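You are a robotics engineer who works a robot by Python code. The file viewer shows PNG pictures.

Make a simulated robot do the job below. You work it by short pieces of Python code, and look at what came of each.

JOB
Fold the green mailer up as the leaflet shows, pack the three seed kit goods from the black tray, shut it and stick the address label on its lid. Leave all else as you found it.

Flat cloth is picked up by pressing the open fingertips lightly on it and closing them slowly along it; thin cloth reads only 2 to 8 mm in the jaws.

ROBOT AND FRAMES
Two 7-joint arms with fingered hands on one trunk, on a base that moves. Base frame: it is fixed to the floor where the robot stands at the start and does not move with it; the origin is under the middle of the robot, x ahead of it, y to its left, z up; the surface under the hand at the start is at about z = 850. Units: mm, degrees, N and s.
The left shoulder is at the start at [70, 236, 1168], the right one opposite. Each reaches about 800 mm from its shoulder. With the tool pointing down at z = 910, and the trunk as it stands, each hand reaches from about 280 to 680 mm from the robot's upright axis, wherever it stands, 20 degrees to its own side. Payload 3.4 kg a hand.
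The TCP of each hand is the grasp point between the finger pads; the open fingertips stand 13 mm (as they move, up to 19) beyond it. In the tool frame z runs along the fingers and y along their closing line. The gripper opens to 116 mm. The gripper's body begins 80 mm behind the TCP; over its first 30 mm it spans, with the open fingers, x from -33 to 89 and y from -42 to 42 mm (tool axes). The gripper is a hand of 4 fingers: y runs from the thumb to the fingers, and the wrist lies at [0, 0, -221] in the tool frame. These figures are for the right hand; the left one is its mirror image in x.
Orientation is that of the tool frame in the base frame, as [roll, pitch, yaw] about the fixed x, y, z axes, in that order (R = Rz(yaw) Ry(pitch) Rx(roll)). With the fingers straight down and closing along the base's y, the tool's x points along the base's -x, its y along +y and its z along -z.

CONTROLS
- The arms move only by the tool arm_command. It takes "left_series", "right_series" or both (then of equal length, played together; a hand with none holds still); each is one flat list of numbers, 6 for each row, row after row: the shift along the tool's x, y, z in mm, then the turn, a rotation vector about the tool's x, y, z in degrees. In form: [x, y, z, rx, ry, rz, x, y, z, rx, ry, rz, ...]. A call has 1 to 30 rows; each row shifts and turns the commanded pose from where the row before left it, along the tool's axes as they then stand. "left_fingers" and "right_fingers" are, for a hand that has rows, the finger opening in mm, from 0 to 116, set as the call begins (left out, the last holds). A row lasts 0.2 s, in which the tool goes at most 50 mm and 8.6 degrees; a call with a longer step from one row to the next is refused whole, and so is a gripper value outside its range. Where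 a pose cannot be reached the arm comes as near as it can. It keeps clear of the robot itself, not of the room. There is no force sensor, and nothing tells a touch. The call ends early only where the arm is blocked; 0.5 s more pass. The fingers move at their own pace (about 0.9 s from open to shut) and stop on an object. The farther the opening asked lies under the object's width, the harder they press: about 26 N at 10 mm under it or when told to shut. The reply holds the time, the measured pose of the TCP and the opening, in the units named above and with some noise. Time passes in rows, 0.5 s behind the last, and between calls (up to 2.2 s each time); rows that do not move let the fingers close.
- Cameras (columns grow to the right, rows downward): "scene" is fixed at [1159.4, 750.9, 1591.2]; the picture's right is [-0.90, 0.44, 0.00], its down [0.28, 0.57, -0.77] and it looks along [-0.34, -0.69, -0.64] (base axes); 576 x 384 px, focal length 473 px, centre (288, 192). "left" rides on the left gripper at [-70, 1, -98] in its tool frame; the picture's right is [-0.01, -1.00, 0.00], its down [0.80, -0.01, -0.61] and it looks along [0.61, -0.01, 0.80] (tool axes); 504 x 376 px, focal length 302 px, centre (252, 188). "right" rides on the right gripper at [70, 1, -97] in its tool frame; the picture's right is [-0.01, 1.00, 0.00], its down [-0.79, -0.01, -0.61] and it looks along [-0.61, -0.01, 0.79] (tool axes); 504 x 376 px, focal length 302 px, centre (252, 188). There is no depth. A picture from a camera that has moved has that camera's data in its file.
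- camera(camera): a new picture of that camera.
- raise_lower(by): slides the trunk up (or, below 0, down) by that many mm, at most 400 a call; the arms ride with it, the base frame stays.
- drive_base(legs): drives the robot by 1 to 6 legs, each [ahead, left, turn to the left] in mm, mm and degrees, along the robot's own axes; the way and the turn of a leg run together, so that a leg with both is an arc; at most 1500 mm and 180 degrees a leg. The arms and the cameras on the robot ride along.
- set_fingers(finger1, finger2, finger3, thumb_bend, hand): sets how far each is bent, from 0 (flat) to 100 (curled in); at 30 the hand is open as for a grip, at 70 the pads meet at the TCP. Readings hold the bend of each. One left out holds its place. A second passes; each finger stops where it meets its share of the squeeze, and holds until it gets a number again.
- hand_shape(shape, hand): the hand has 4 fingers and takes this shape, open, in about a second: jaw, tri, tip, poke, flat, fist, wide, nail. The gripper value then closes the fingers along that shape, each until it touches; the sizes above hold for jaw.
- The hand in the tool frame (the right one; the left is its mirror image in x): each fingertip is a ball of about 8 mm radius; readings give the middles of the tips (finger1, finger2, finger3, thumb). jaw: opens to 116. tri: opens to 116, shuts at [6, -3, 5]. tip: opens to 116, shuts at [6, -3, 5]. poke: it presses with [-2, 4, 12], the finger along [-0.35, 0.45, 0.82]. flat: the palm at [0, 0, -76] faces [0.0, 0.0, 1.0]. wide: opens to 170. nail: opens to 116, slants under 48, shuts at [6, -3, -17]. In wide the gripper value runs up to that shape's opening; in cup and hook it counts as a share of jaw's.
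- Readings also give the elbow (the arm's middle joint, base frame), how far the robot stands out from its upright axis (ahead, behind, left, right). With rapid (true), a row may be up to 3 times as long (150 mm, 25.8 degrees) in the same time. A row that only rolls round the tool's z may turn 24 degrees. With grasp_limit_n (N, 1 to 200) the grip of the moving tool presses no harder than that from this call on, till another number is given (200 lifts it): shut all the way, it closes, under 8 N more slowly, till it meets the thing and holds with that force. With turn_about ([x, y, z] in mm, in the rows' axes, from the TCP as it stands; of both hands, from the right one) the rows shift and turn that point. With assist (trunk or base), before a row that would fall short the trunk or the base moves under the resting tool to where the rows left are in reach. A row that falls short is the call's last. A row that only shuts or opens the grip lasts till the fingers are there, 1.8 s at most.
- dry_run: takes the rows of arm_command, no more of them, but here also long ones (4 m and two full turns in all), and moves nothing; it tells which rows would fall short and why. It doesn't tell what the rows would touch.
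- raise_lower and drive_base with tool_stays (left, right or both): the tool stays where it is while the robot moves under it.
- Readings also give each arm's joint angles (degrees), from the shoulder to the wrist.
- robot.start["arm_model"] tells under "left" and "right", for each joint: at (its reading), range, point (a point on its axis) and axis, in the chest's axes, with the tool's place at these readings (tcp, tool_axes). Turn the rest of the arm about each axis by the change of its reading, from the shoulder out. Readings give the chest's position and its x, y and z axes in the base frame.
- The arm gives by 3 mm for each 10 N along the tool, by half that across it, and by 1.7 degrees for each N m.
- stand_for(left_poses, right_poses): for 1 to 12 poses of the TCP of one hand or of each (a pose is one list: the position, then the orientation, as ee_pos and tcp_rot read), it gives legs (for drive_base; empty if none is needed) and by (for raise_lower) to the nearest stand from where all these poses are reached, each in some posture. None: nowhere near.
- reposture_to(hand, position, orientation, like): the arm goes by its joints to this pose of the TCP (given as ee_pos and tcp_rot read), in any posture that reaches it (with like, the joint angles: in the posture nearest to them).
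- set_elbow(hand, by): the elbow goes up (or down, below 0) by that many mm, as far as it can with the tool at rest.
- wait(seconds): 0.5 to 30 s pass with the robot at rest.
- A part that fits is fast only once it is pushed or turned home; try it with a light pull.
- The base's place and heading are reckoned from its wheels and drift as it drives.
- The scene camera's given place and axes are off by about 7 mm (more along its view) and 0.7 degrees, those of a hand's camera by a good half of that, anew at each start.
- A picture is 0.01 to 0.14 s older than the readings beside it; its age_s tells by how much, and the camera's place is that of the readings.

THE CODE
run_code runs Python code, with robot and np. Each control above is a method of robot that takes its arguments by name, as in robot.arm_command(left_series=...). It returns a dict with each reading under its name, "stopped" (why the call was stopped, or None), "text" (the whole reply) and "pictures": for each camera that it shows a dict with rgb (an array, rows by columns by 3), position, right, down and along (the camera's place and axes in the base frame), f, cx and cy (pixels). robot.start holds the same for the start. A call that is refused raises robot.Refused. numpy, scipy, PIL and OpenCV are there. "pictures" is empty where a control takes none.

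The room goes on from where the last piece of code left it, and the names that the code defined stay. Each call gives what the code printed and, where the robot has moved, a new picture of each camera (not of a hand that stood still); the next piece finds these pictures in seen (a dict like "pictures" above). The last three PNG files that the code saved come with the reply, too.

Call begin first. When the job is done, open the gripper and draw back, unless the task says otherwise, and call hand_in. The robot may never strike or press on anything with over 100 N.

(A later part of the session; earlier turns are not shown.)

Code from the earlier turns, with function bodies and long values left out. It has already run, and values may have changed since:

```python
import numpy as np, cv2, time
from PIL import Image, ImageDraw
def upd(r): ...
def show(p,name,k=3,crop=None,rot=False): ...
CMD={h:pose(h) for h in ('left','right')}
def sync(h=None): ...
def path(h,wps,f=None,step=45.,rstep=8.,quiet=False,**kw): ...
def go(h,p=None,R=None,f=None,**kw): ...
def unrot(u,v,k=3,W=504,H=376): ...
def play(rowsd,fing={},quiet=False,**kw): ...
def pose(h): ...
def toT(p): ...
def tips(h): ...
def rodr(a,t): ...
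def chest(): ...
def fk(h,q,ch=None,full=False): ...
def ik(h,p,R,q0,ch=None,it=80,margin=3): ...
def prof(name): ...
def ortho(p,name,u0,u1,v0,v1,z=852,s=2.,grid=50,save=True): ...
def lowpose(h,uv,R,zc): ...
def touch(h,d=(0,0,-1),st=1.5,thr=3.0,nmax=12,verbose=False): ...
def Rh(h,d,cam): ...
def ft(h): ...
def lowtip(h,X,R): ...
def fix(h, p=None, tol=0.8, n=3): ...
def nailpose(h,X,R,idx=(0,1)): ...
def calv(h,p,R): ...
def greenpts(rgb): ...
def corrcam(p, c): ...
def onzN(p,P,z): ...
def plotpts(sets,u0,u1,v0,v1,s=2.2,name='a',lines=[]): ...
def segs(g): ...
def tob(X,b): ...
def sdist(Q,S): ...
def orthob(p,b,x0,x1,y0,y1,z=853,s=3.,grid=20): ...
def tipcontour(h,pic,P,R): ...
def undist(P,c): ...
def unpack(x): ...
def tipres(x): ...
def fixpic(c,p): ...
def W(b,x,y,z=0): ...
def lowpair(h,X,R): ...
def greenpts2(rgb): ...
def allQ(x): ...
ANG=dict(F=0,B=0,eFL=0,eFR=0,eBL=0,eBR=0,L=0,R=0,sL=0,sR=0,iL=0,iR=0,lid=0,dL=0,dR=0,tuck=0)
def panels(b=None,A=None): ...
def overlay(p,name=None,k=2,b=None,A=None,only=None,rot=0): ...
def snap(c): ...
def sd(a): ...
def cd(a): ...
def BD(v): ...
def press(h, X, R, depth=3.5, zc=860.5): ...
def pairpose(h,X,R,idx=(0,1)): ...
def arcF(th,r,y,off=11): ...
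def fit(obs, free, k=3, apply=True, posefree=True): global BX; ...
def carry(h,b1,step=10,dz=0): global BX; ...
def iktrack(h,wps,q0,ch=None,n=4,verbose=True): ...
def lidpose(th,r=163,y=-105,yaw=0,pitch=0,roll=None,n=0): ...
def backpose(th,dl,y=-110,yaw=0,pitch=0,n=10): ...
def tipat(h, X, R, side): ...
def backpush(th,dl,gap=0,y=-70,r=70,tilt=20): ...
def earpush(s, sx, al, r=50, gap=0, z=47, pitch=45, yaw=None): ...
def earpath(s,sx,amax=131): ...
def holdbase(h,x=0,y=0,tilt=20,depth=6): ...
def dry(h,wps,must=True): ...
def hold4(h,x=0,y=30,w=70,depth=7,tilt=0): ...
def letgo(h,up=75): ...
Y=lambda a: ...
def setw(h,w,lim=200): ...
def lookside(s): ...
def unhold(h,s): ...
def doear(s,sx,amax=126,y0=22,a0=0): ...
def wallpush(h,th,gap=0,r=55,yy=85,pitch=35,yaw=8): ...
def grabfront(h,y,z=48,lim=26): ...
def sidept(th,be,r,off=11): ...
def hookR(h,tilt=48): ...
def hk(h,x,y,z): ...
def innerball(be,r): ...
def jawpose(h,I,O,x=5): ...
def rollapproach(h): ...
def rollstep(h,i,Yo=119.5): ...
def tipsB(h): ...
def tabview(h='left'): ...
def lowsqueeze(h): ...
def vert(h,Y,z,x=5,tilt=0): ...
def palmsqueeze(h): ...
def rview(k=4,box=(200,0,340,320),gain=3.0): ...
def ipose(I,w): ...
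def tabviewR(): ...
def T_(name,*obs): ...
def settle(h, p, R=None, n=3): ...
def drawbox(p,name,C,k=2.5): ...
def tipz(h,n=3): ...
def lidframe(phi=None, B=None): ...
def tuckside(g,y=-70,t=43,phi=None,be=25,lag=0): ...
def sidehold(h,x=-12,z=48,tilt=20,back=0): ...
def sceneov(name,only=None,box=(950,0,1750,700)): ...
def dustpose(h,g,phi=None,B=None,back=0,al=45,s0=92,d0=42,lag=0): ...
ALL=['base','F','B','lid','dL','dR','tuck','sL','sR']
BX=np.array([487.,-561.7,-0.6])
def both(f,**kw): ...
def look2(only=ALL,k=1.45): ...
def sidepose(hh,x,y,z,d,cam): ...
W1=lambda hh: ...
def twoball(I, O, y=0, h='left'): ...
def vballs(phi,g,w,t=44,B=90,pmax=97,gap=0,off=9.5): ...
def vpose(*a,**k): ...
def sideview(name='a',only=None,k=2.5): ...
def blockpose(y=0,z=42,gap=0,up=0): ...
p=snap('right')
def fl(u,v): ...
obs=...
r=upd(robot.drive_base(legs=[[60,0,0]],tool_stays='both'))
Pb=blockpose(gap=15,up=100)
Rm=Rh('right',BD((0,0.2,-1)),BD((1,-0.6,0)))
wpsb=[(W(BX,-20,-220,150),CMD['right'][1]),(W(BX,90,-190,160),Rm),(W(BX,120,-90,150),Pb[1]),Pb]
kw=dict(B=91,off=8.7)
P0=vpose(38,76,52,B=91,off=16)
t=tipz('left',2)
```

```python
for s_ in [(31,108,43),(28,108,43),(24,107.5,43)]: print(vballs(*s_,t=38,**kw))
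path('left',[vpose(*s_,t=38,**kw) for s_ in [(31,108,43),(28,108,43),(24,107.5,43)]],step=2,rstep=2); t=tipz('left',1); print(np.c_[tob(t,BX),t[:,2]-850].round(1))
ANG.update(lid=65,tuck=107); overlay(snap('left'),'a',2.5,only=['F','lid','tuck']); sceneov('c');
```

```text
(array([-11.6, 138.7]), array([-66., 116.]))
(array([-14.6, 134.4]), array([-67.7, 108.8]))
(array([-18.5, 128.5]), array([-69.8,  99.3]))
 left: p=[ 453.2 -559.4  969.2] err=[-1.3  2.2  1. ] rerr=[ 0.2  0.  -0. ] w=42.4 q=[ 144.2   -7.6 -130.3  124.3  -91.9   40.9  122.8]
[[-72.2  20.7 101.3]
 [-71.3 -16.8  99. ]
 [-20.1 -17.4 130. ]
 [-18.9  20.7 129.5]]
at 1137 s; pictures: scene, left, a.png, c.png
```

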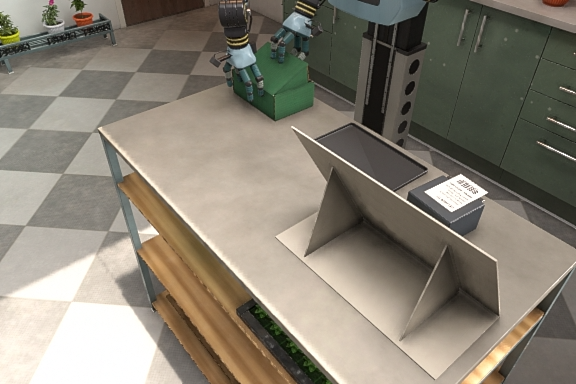

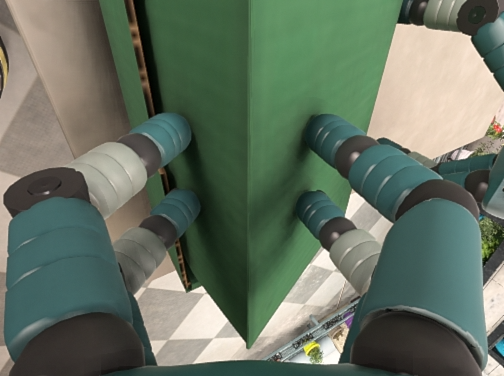

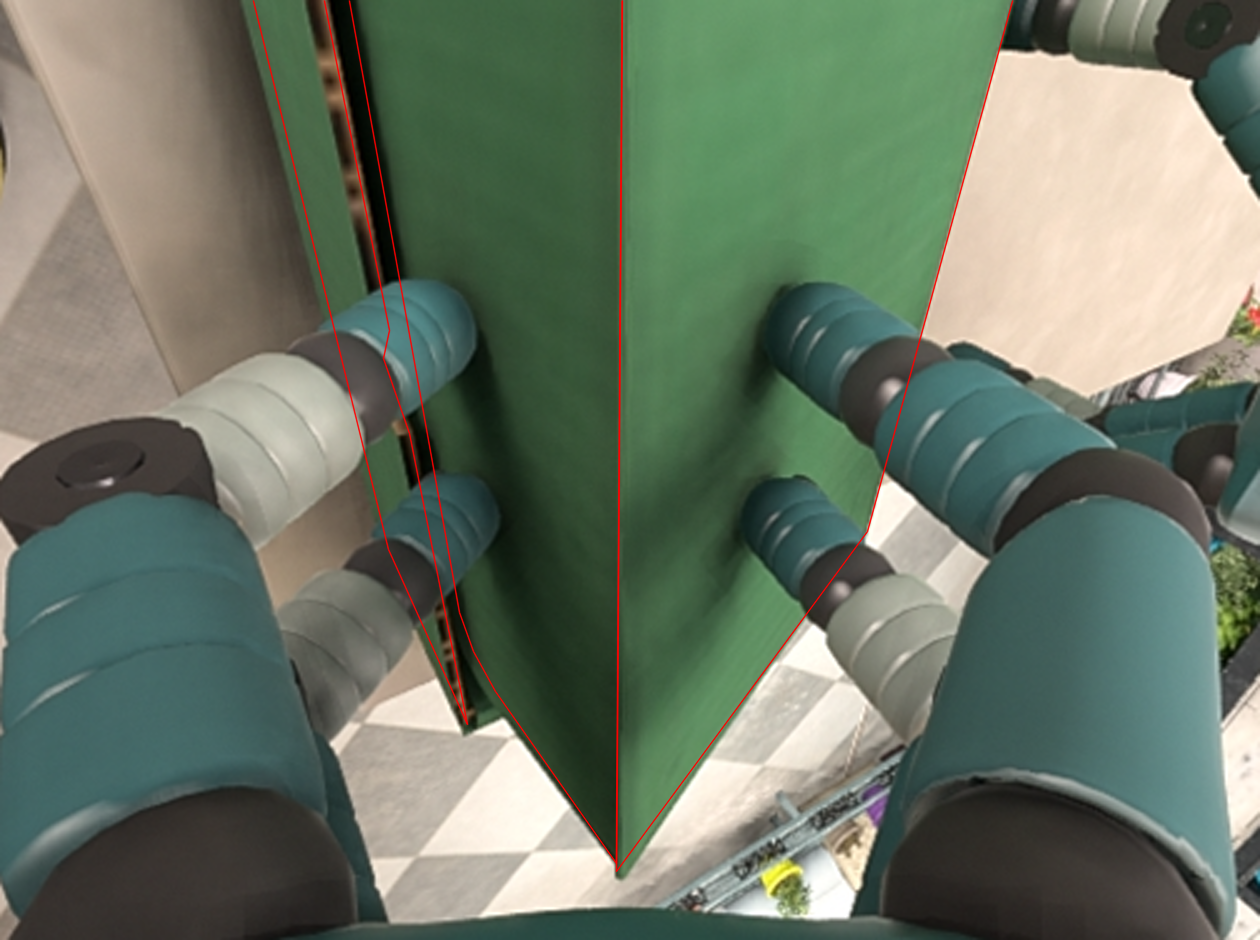

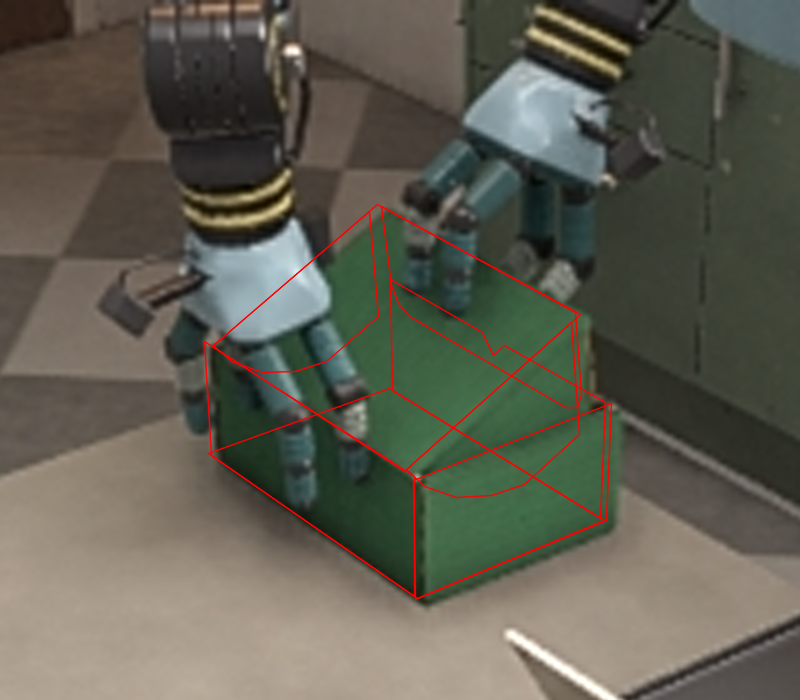

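```python
def closepose(phi,w=53,s=104,xo=-83.5):
    H,es,ed=lidframe(phi,91); I=(H+s*es-8.7*ed)[[0,2]]; dx=I[0]-xo; O=np.array([xo,I[1]-np.sqrt((w+16)**2-dx**2)])
    return twoball(I,O)[0]
dry('left',[closepose(a_) for a_ in (24,18,10,0,-2)])
go('left',*closepose(23.5),f=53,step=2,quiet=True); upd(robot.wait(seconds=0.5)); show(snap('left'),'b',2)
path('left',[closepose(a_) for a_ in (20,17,14,10)],step=3,rstep=2); t=tipz('left',1); print(np.c_[tob(t,BX),t[:,2]-850].round(1))
ANG.update(lid=79,tuck=99); overlay(snap('left'),'a',2.5,only=['F','lid','tuck']); sceneov('c');
```

```text
left: p=[ 441.5 -561.4  939.2] err=[ 0.8 -0.1  1.5] rerr=[0.  0.1 0.1] w=53.4 q=[ 128.6   -8.5 -126.8  128.1 -116.6   62.8  143. ]
[[-83.4  19.   63.6]
 [-82.4 -19.2  63.4]
 [-30.  -19.2 108.6]
 [-30.8  18.6 108.2]]
at 1143 s; pictures: scene, left, b.png, a.png, c.png
```

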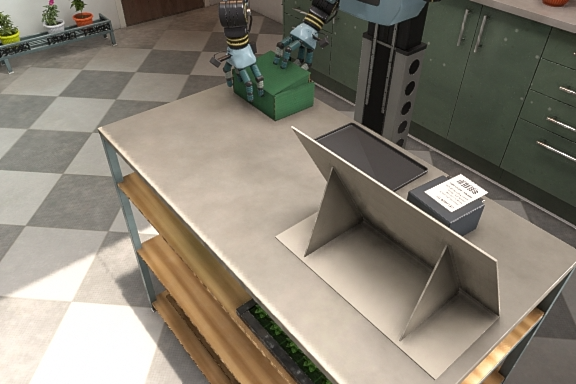

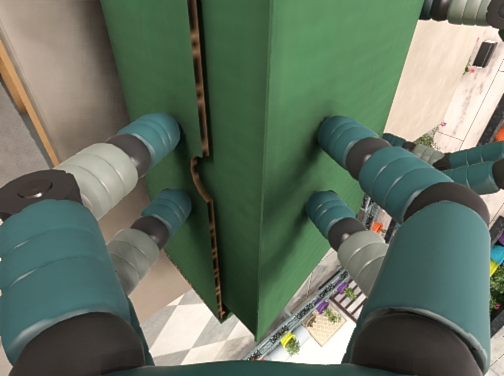

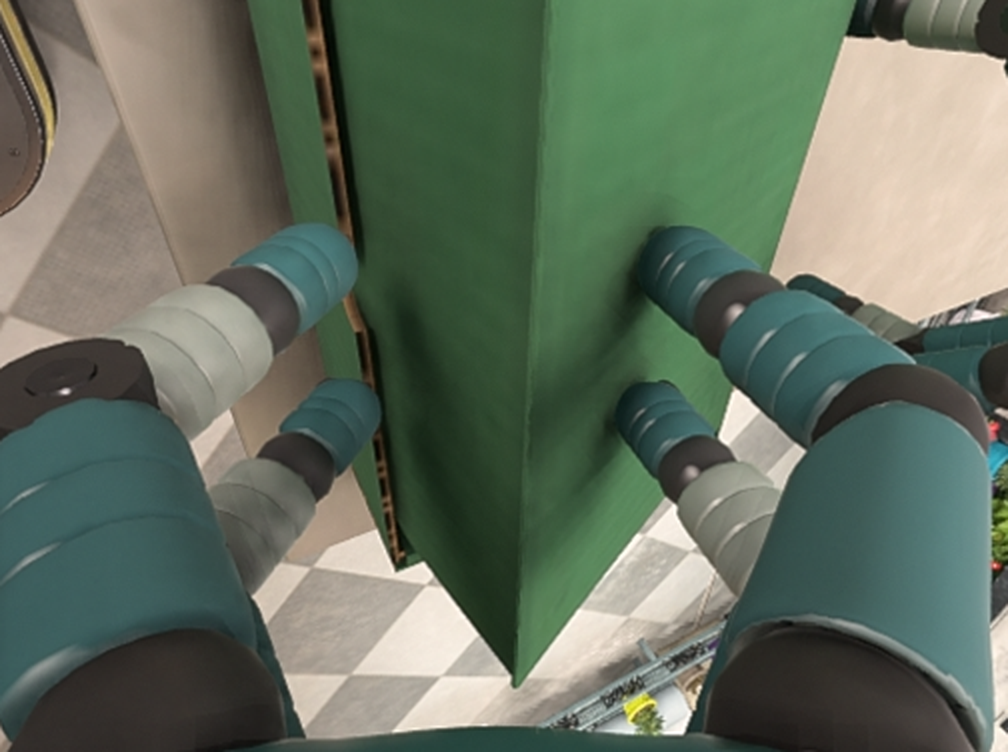

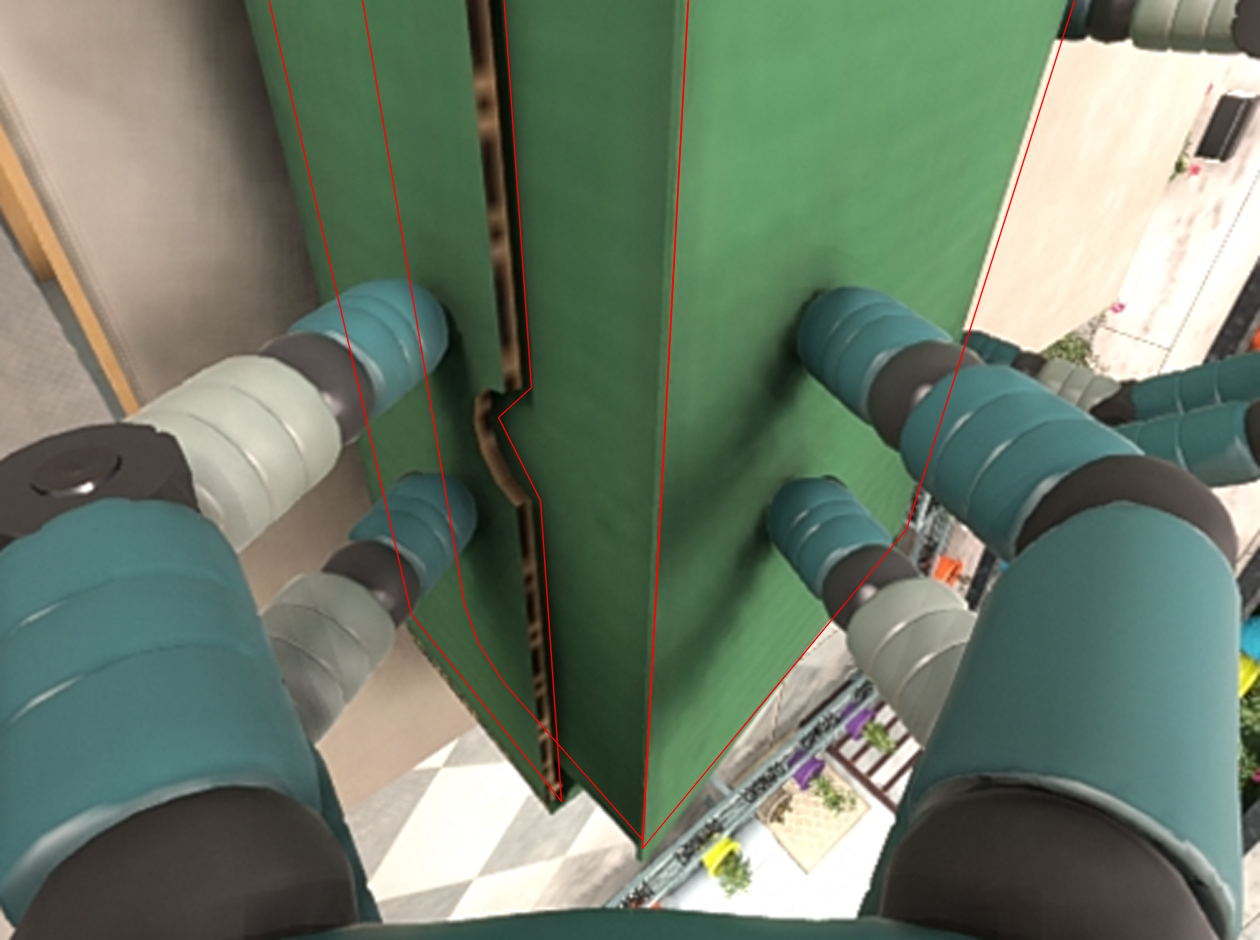

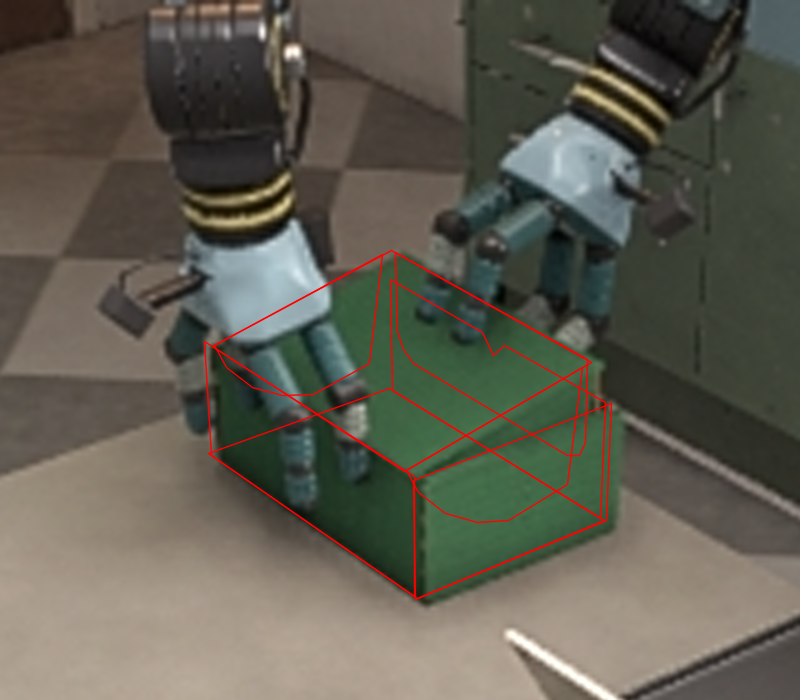

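```python
path('left',[closepose(a_) for a_ in (6,3,0)],step=2,rstep=2); t=tipz('left',2); print(np.c_[tob(t,BX),t[:,2]-850].round(1))
ANG.update(lid=89,tuck=90); overlay(snap('left'),'a',2.5,only=['F','lid']); sceneov('c',only=['base']); show(snap('right'),'b',2)
```

```text
left: p=[ 438.8 -558.3  918.5] err=[-0.1  3.1  0.7] rerr=[ 0.3 -0.  -0.1] w=53.1 q=[ 115.8   -6.7 -127.2  127.6 -127.2   75.7  144.1]
[[-84.3  22.4  41.4]
 [-83.3 -15.8  41.2]
 [-35.6 -15.6  89.2]
 [-34.3  22.1  89.6]]
at 1147 s; pictures: scene, left, a.png, c.png, b.png
```

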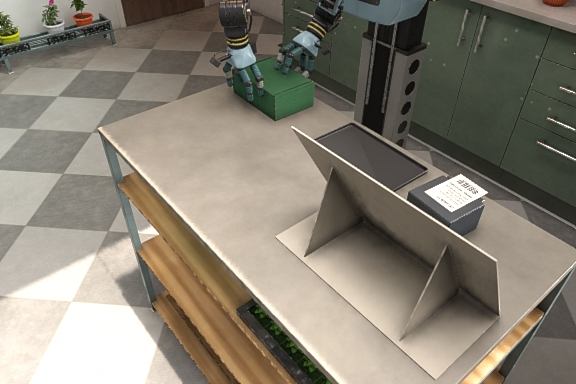

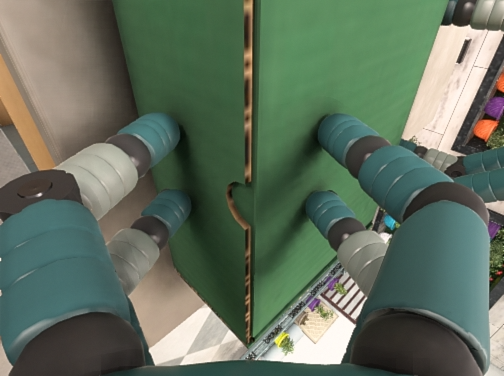

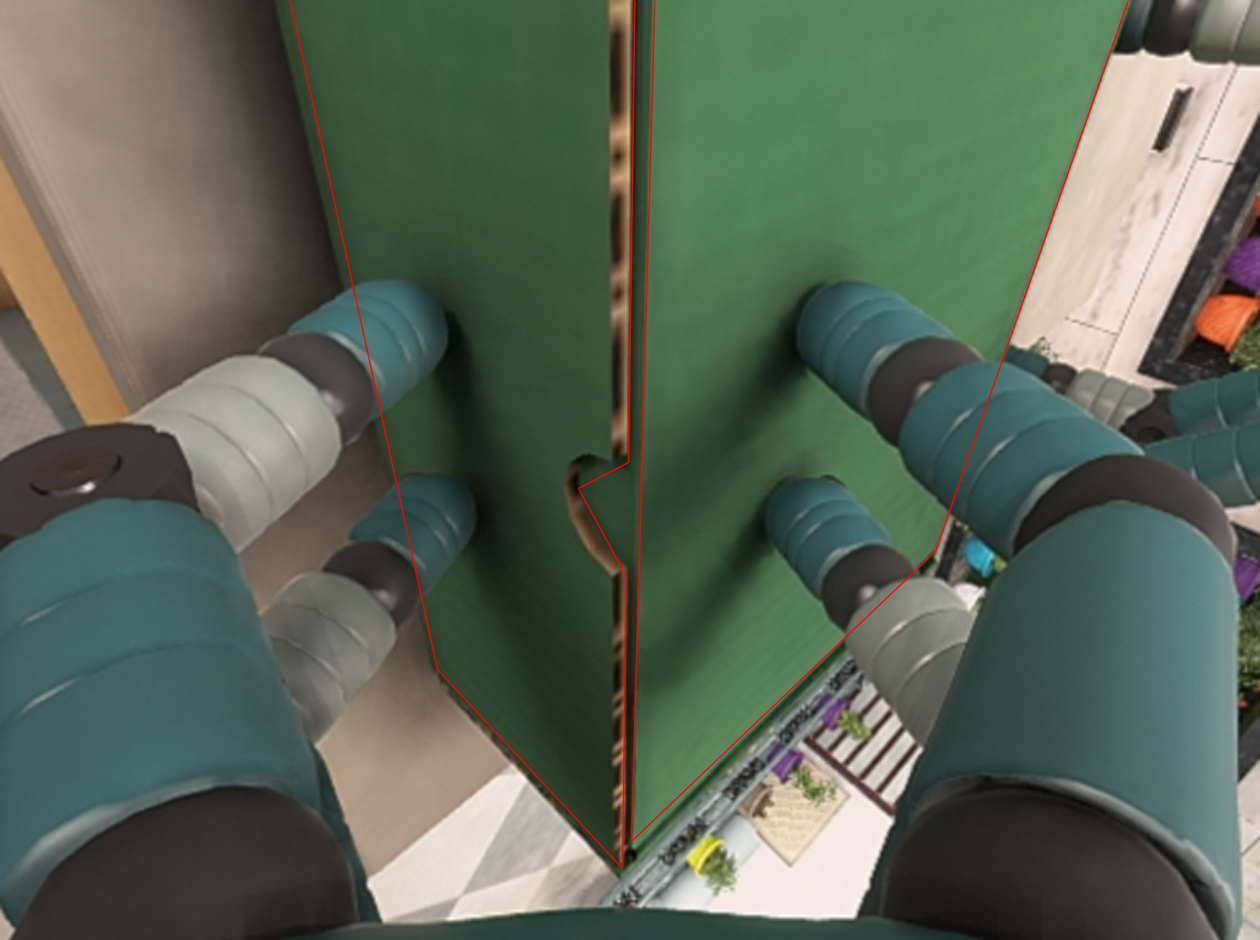

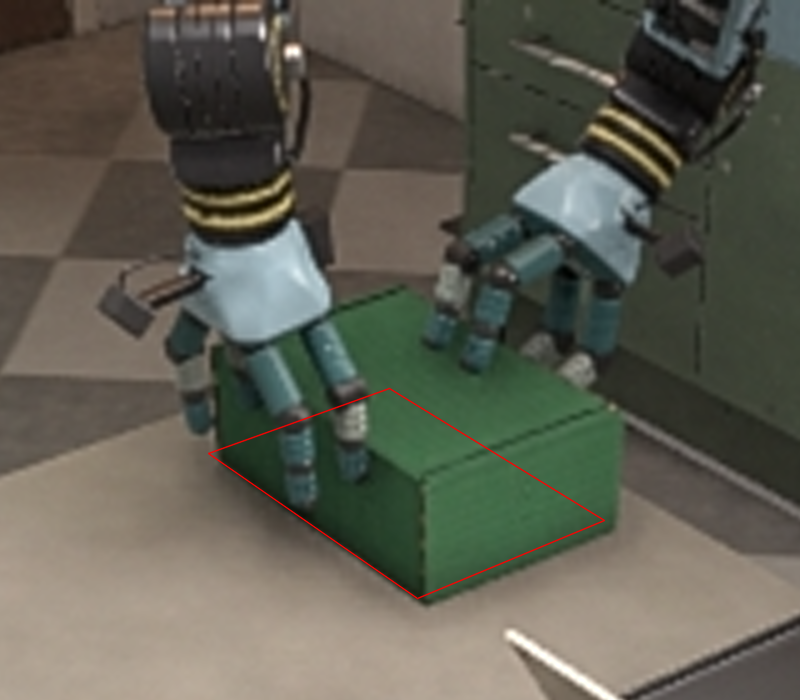

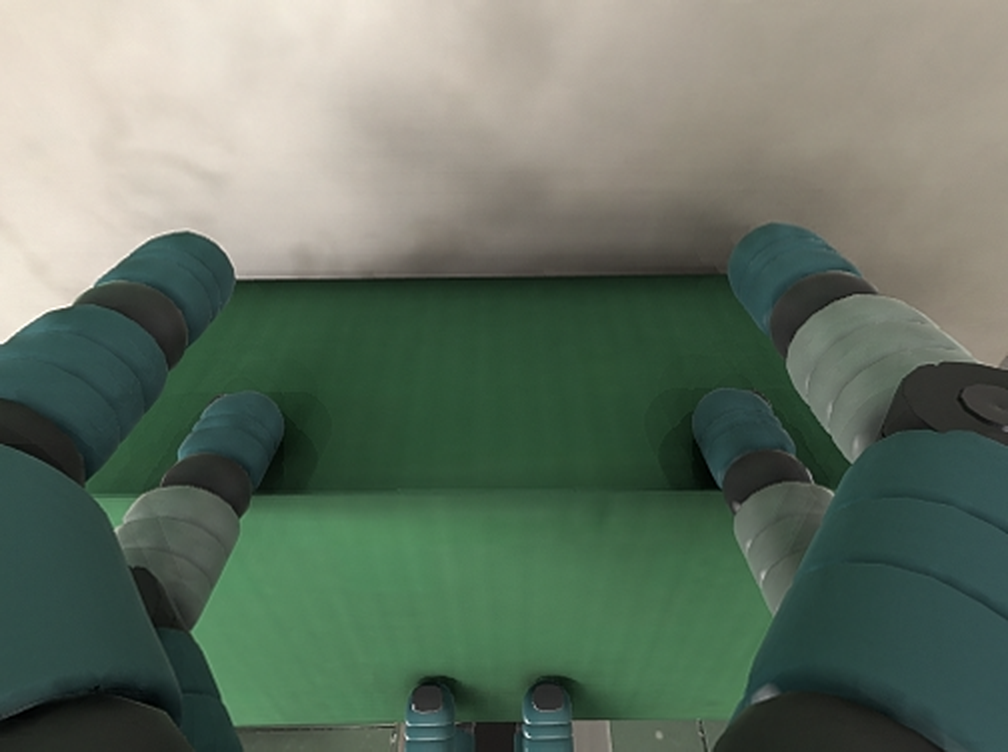

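```python
go('left',*closepose(-1.7),step=1,quiet=True); upd(robot.wait(seconds=8)); print(tipsB('left')[:,[0,2]].round(1).ravel(),pose('left')[0]-CMD['left'][0])
a=snap('left')['rgb']
go('left',CMD['left'][0]-14*CMD['left'][1][:,2],step=3,quiet=True); upd(robot.wait(seconds=1.5))
pl=snap('left'); overlay(pl,'a',2.5,only=['F','lid']); Image.fromarray(a).resize((1008,752)).save('b.png'); sceneov('c',only=['base']);
```

```text
[-84.3  38.1 -83.3  37.9 -34.2  86.  -34.2  86.3] [-0.2  1.4  0.6]
at 1159 s; pictures: scene, left, a.png, b.png, c.png
```

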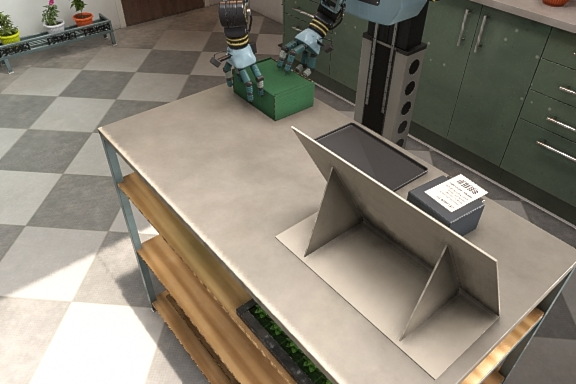

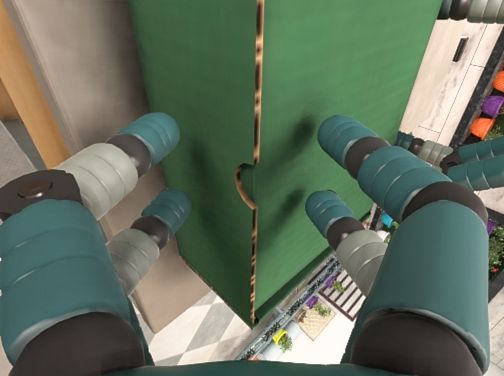

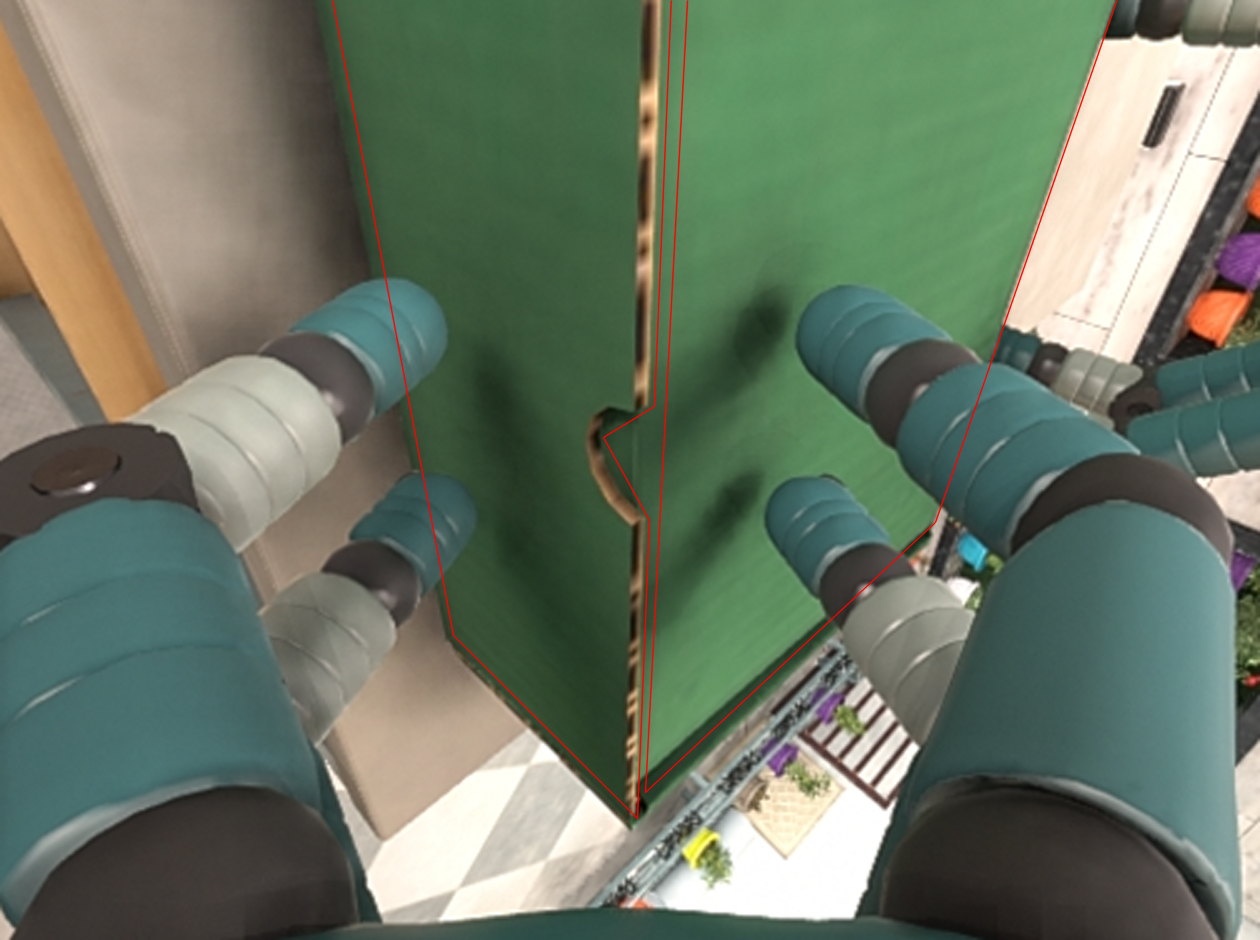

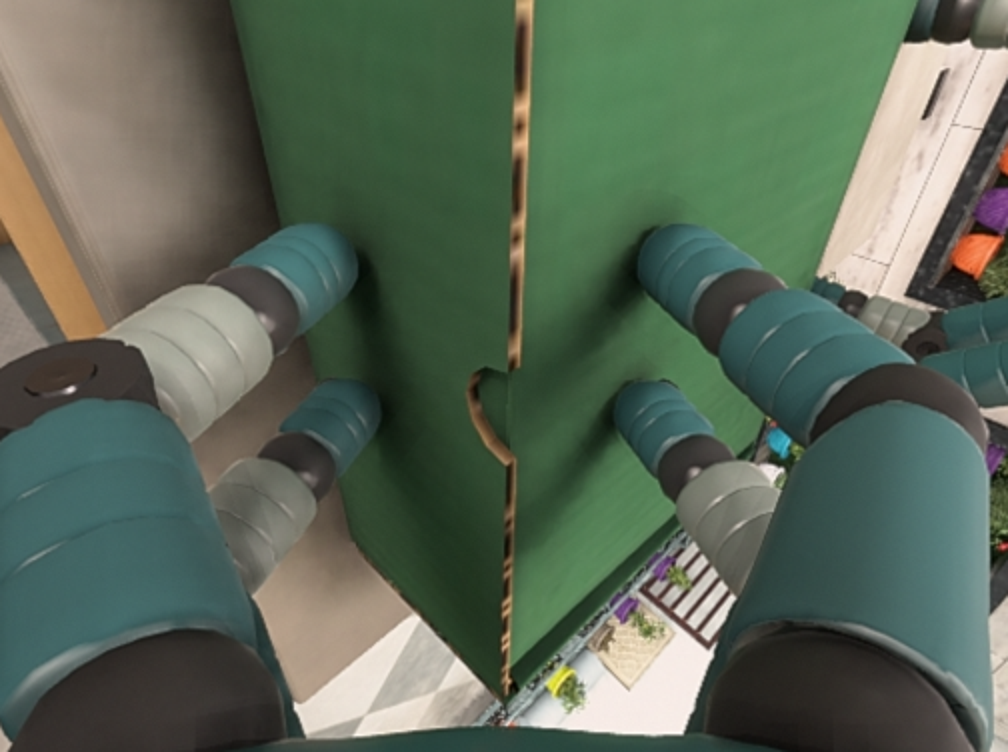

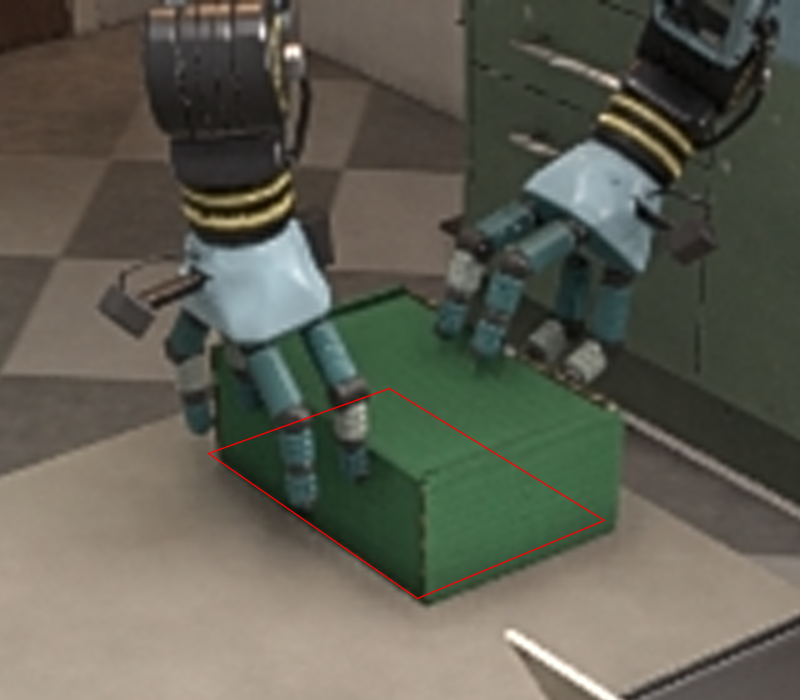

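```python
go('right',*blockpose(z=68,gap=15),step=6,quiet=True); go('right',*blockpose(z=68,gap=15,up=80),step=20,quiet=True)
path('right',[(W(BX,60,-200,170),Rh('right',BD((0,0.2,-1)),BD((0.6,-1,0)))),(W(BX,-30,-260,190),Rh('right',BD((0,0.2,-1)),BD((0,-1,0))))],quiet=True)
wps=[(CMD['left'][0]+BD((-5,0,45)),CMD['left'][1]),(W(BX,-30,40,190),Rh('left',(0.1,0,-1),(0,1,0))),(W(BX,0,60,200),Rh('left',(0,0,-1),(0,1,0)))]
dry('left',wps); path('left',wps,step=25,quiet=True); setw('left',116); upd(robot.wait(seconds=0.5))
pl=snap('left'); overlay(pl,'a',2.5,only=['F','lid','sL','sR']); pr=snap('right'); show(pr,'b',2.5)
```

```text
at 1169 s; pictures: scene, right, left, a.png, b.png
```

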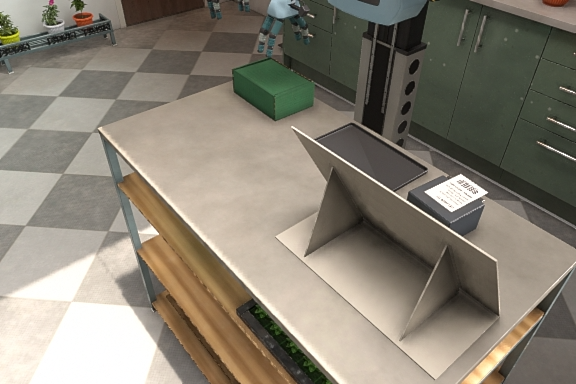

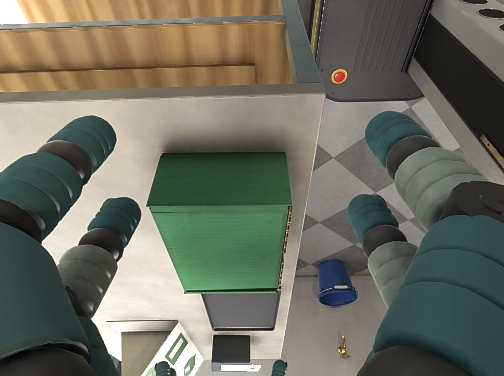

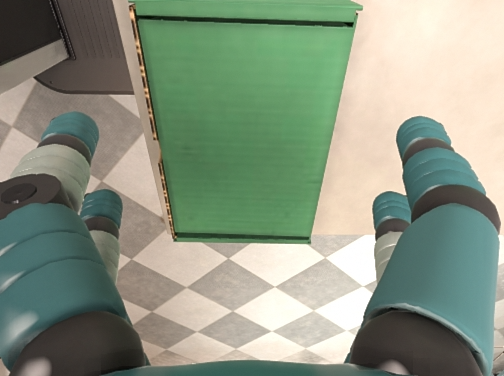

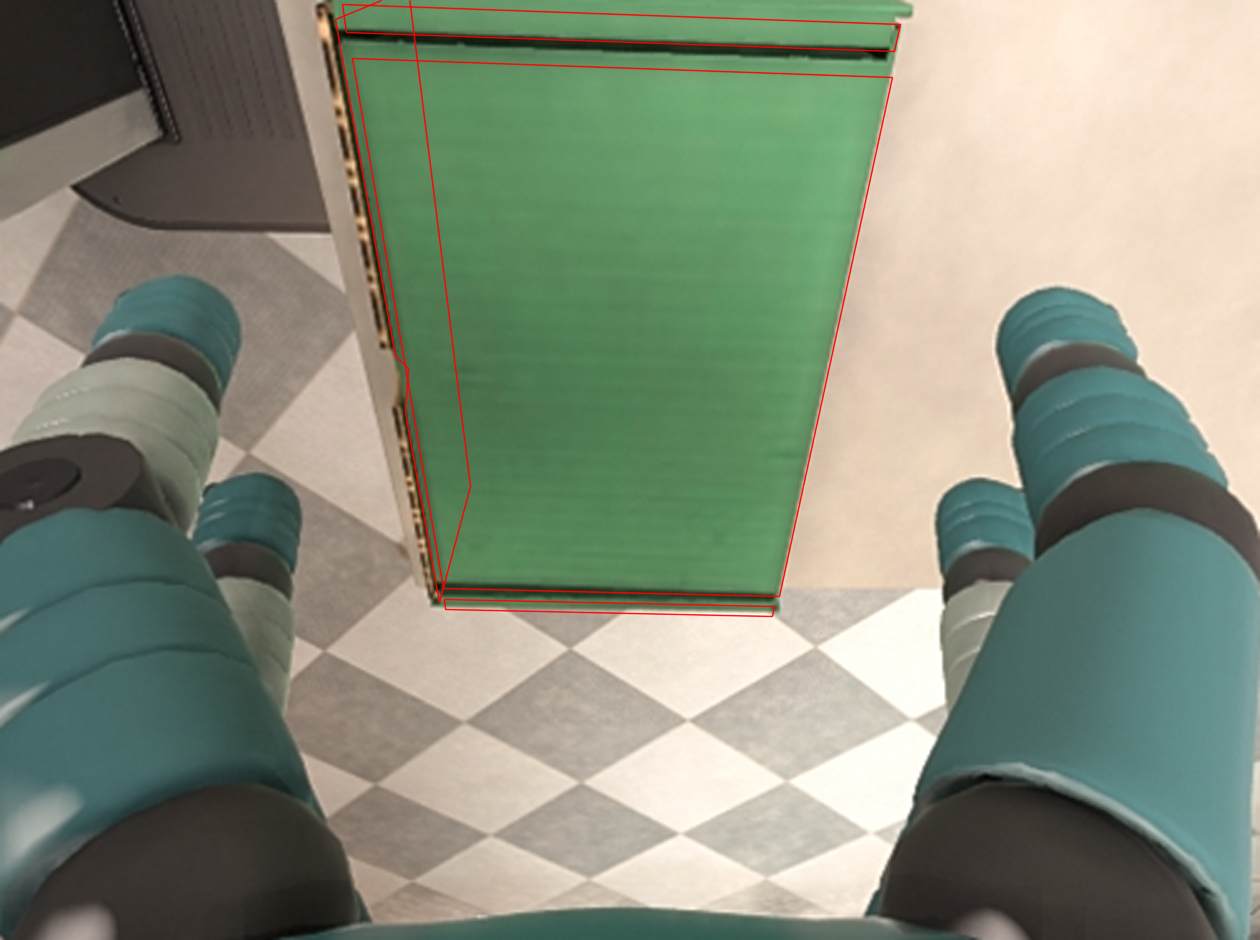

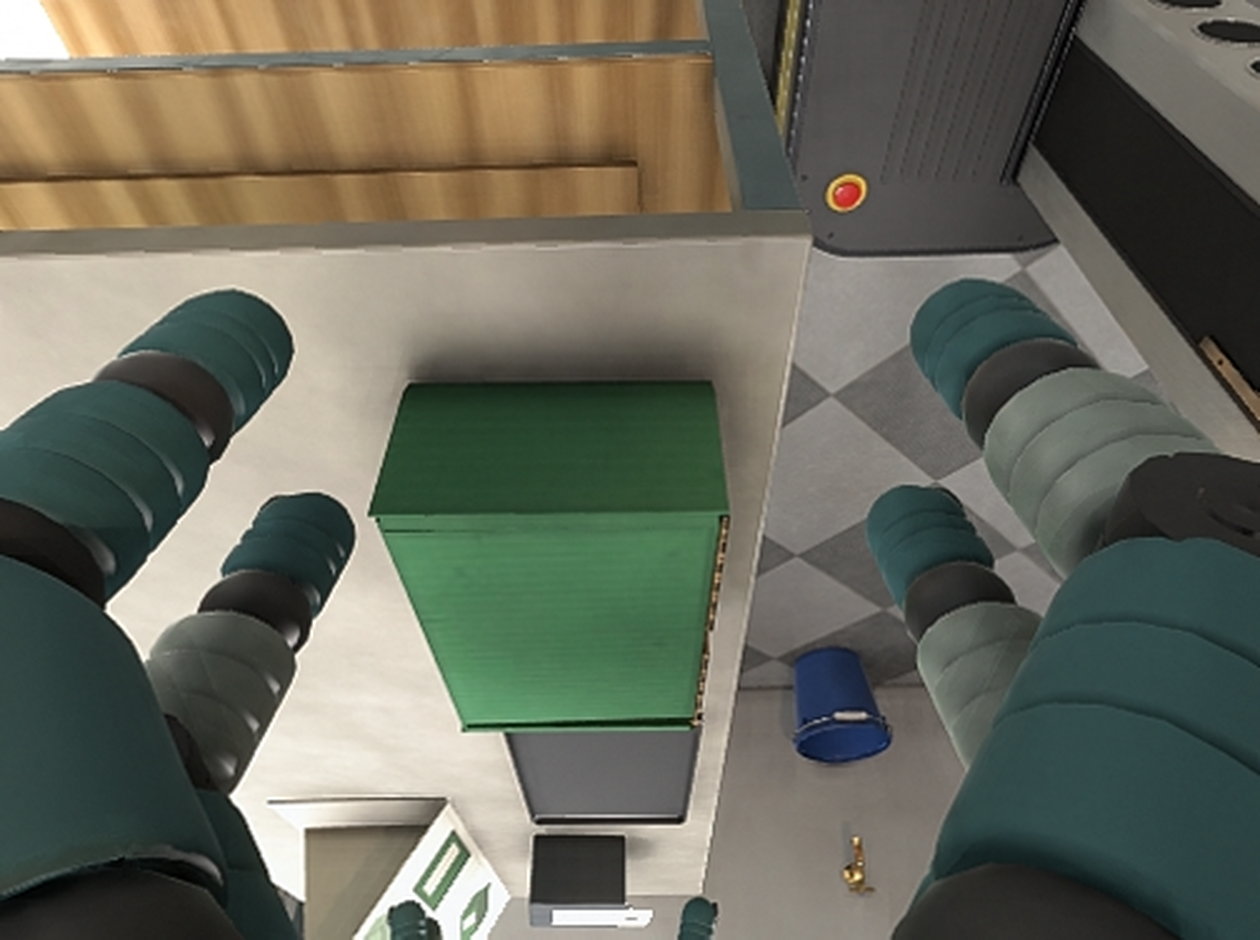

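```python
BX=np.array([499.3,-559.5,-1.0])
r=upd(robot.drive_base(legs=[[-90,0,0],[0,420,0]])); print(r['stopped']); sync(); print(chest()[0],pose('left')[0],pose('right')[0])
wps=[(np.array([500,105,1090.]),Rh('left',(0,0,-1),(-1,0.3,0)))]; dry('left',wps); path('left',wps); upd(robot.wait(seconds=0.5))
q1=snap('left'); show(q1,'a',2.5,rot=True); ps=snap('scene'); show(ps,'b',7,(395,160,505,250))
```

```text
None
[ -32.1 -152.6 1196.6] [ 408.3  -97.6 1049.1] [ 371.  -419.3 1040.5]
 left: p=[ 499.7  106.  1088.5] err=[-0.3  1.  -1.5] rerr=[-0.1 -0.3 -0. ] w=115.5 q=[ 123.4   41.8 -118.9   81.7  -65.5   88.3  106.5]
at 1176 s; pictures: scene, right, left, a.png, b.png
```

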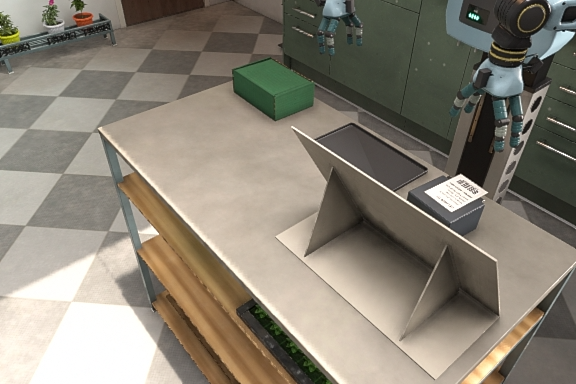

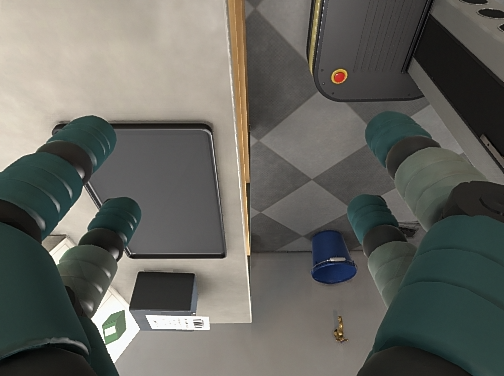

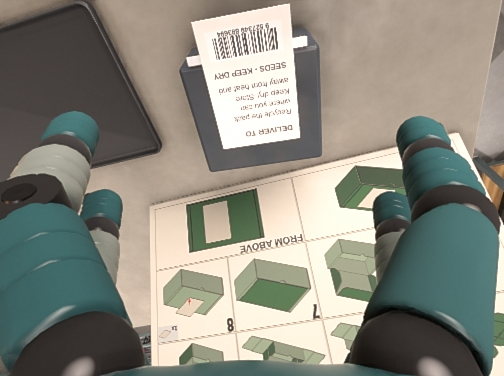

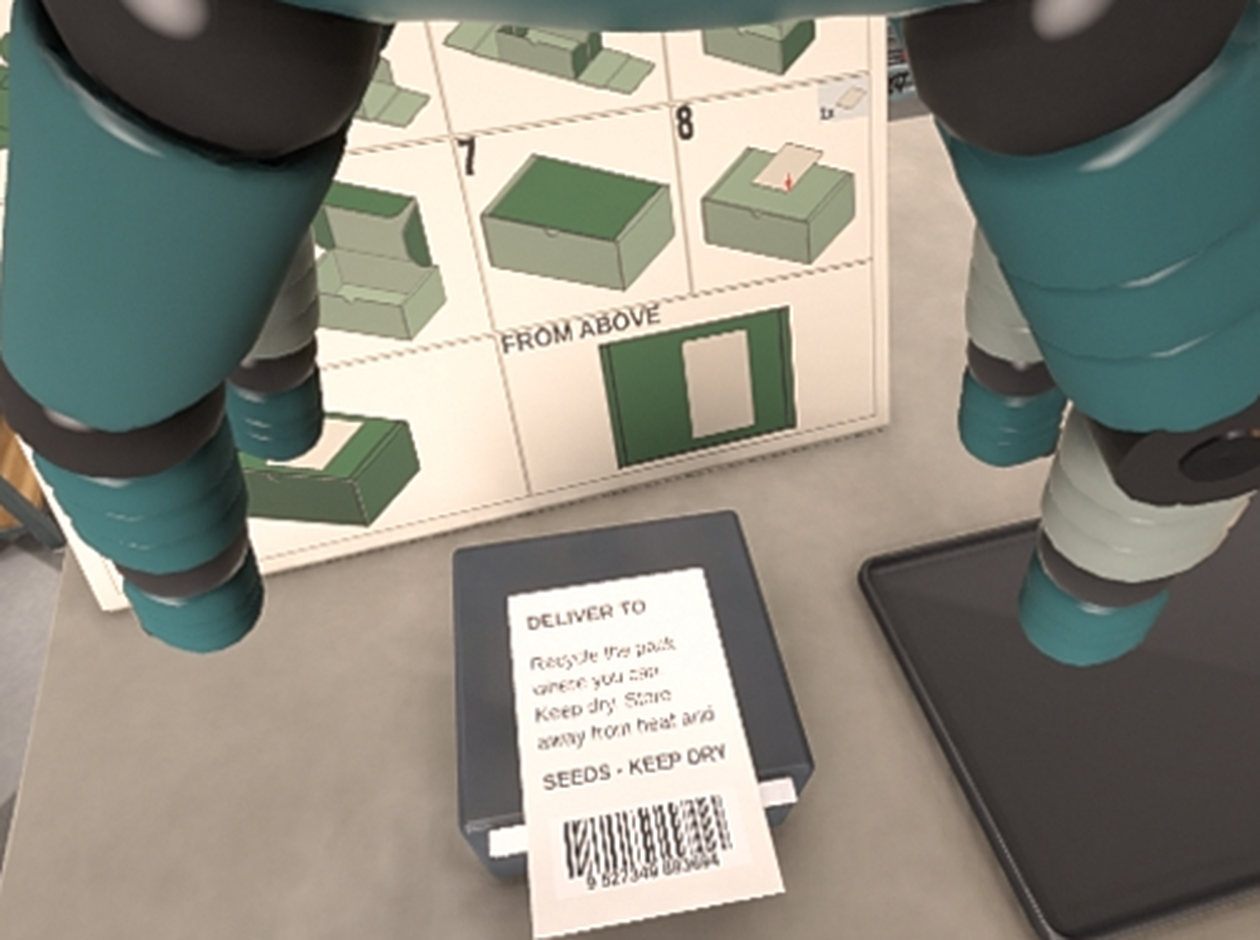

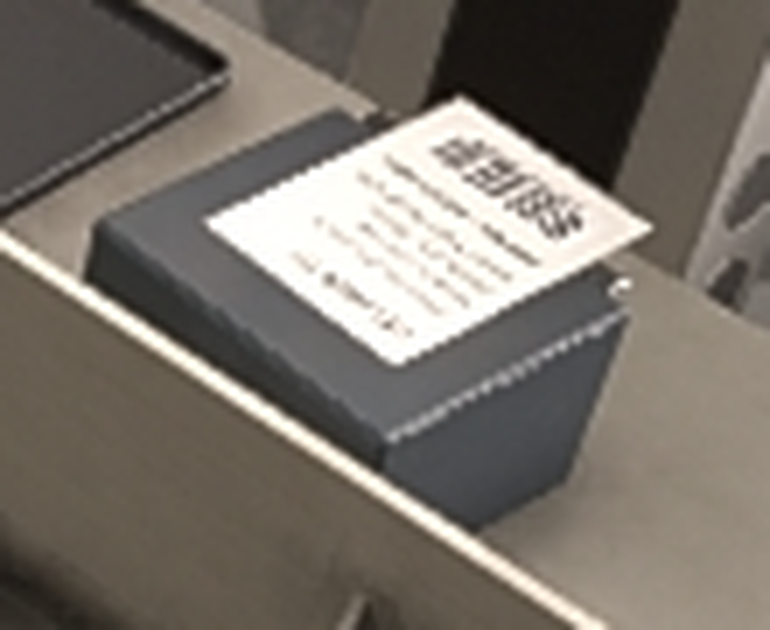

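```python
wps=[(np.array([590,10,1010.]),Rh('left',(0.25,0,-1),(-1,0.1,0)))]; dry('left',wps); path('left',wps,quiet=True); upd(robot.wait(seconds=0.5))
q2=snap('left'); show(q2,'a',2.5,rot=True)
wps=[(np.array([500,60,1040.]),Rh('left',(0,0,-1),(-1,0.3,0))),(np.array([440,100,1010.]),Rh('left',(0,0,-1),(-1,0.1,0)))]; dry('left',wps); path('left',wps,quiet=True); upd(robot.wait(seconds=0.5))
q3=snap('left'); show(q3,'b',2.5,rot=True)
Rv=Rh('right',(0,0.6,-0.8),(0,-1,0))
wps=[(np.array([480,-200,1010.]),Rv),(np.array([490,-20,950.]),Rv)]; dry('right',wps); setw('right',116); path('right',wps,step=30,quiet=True); upd(robot.wait(seconds=0.5))
q4=snap('right'); show(q4,'c',2.5,rot=True)
```

```text
at 1185 s; pictures: scene, right, left, a.png, b.png, c.png
```

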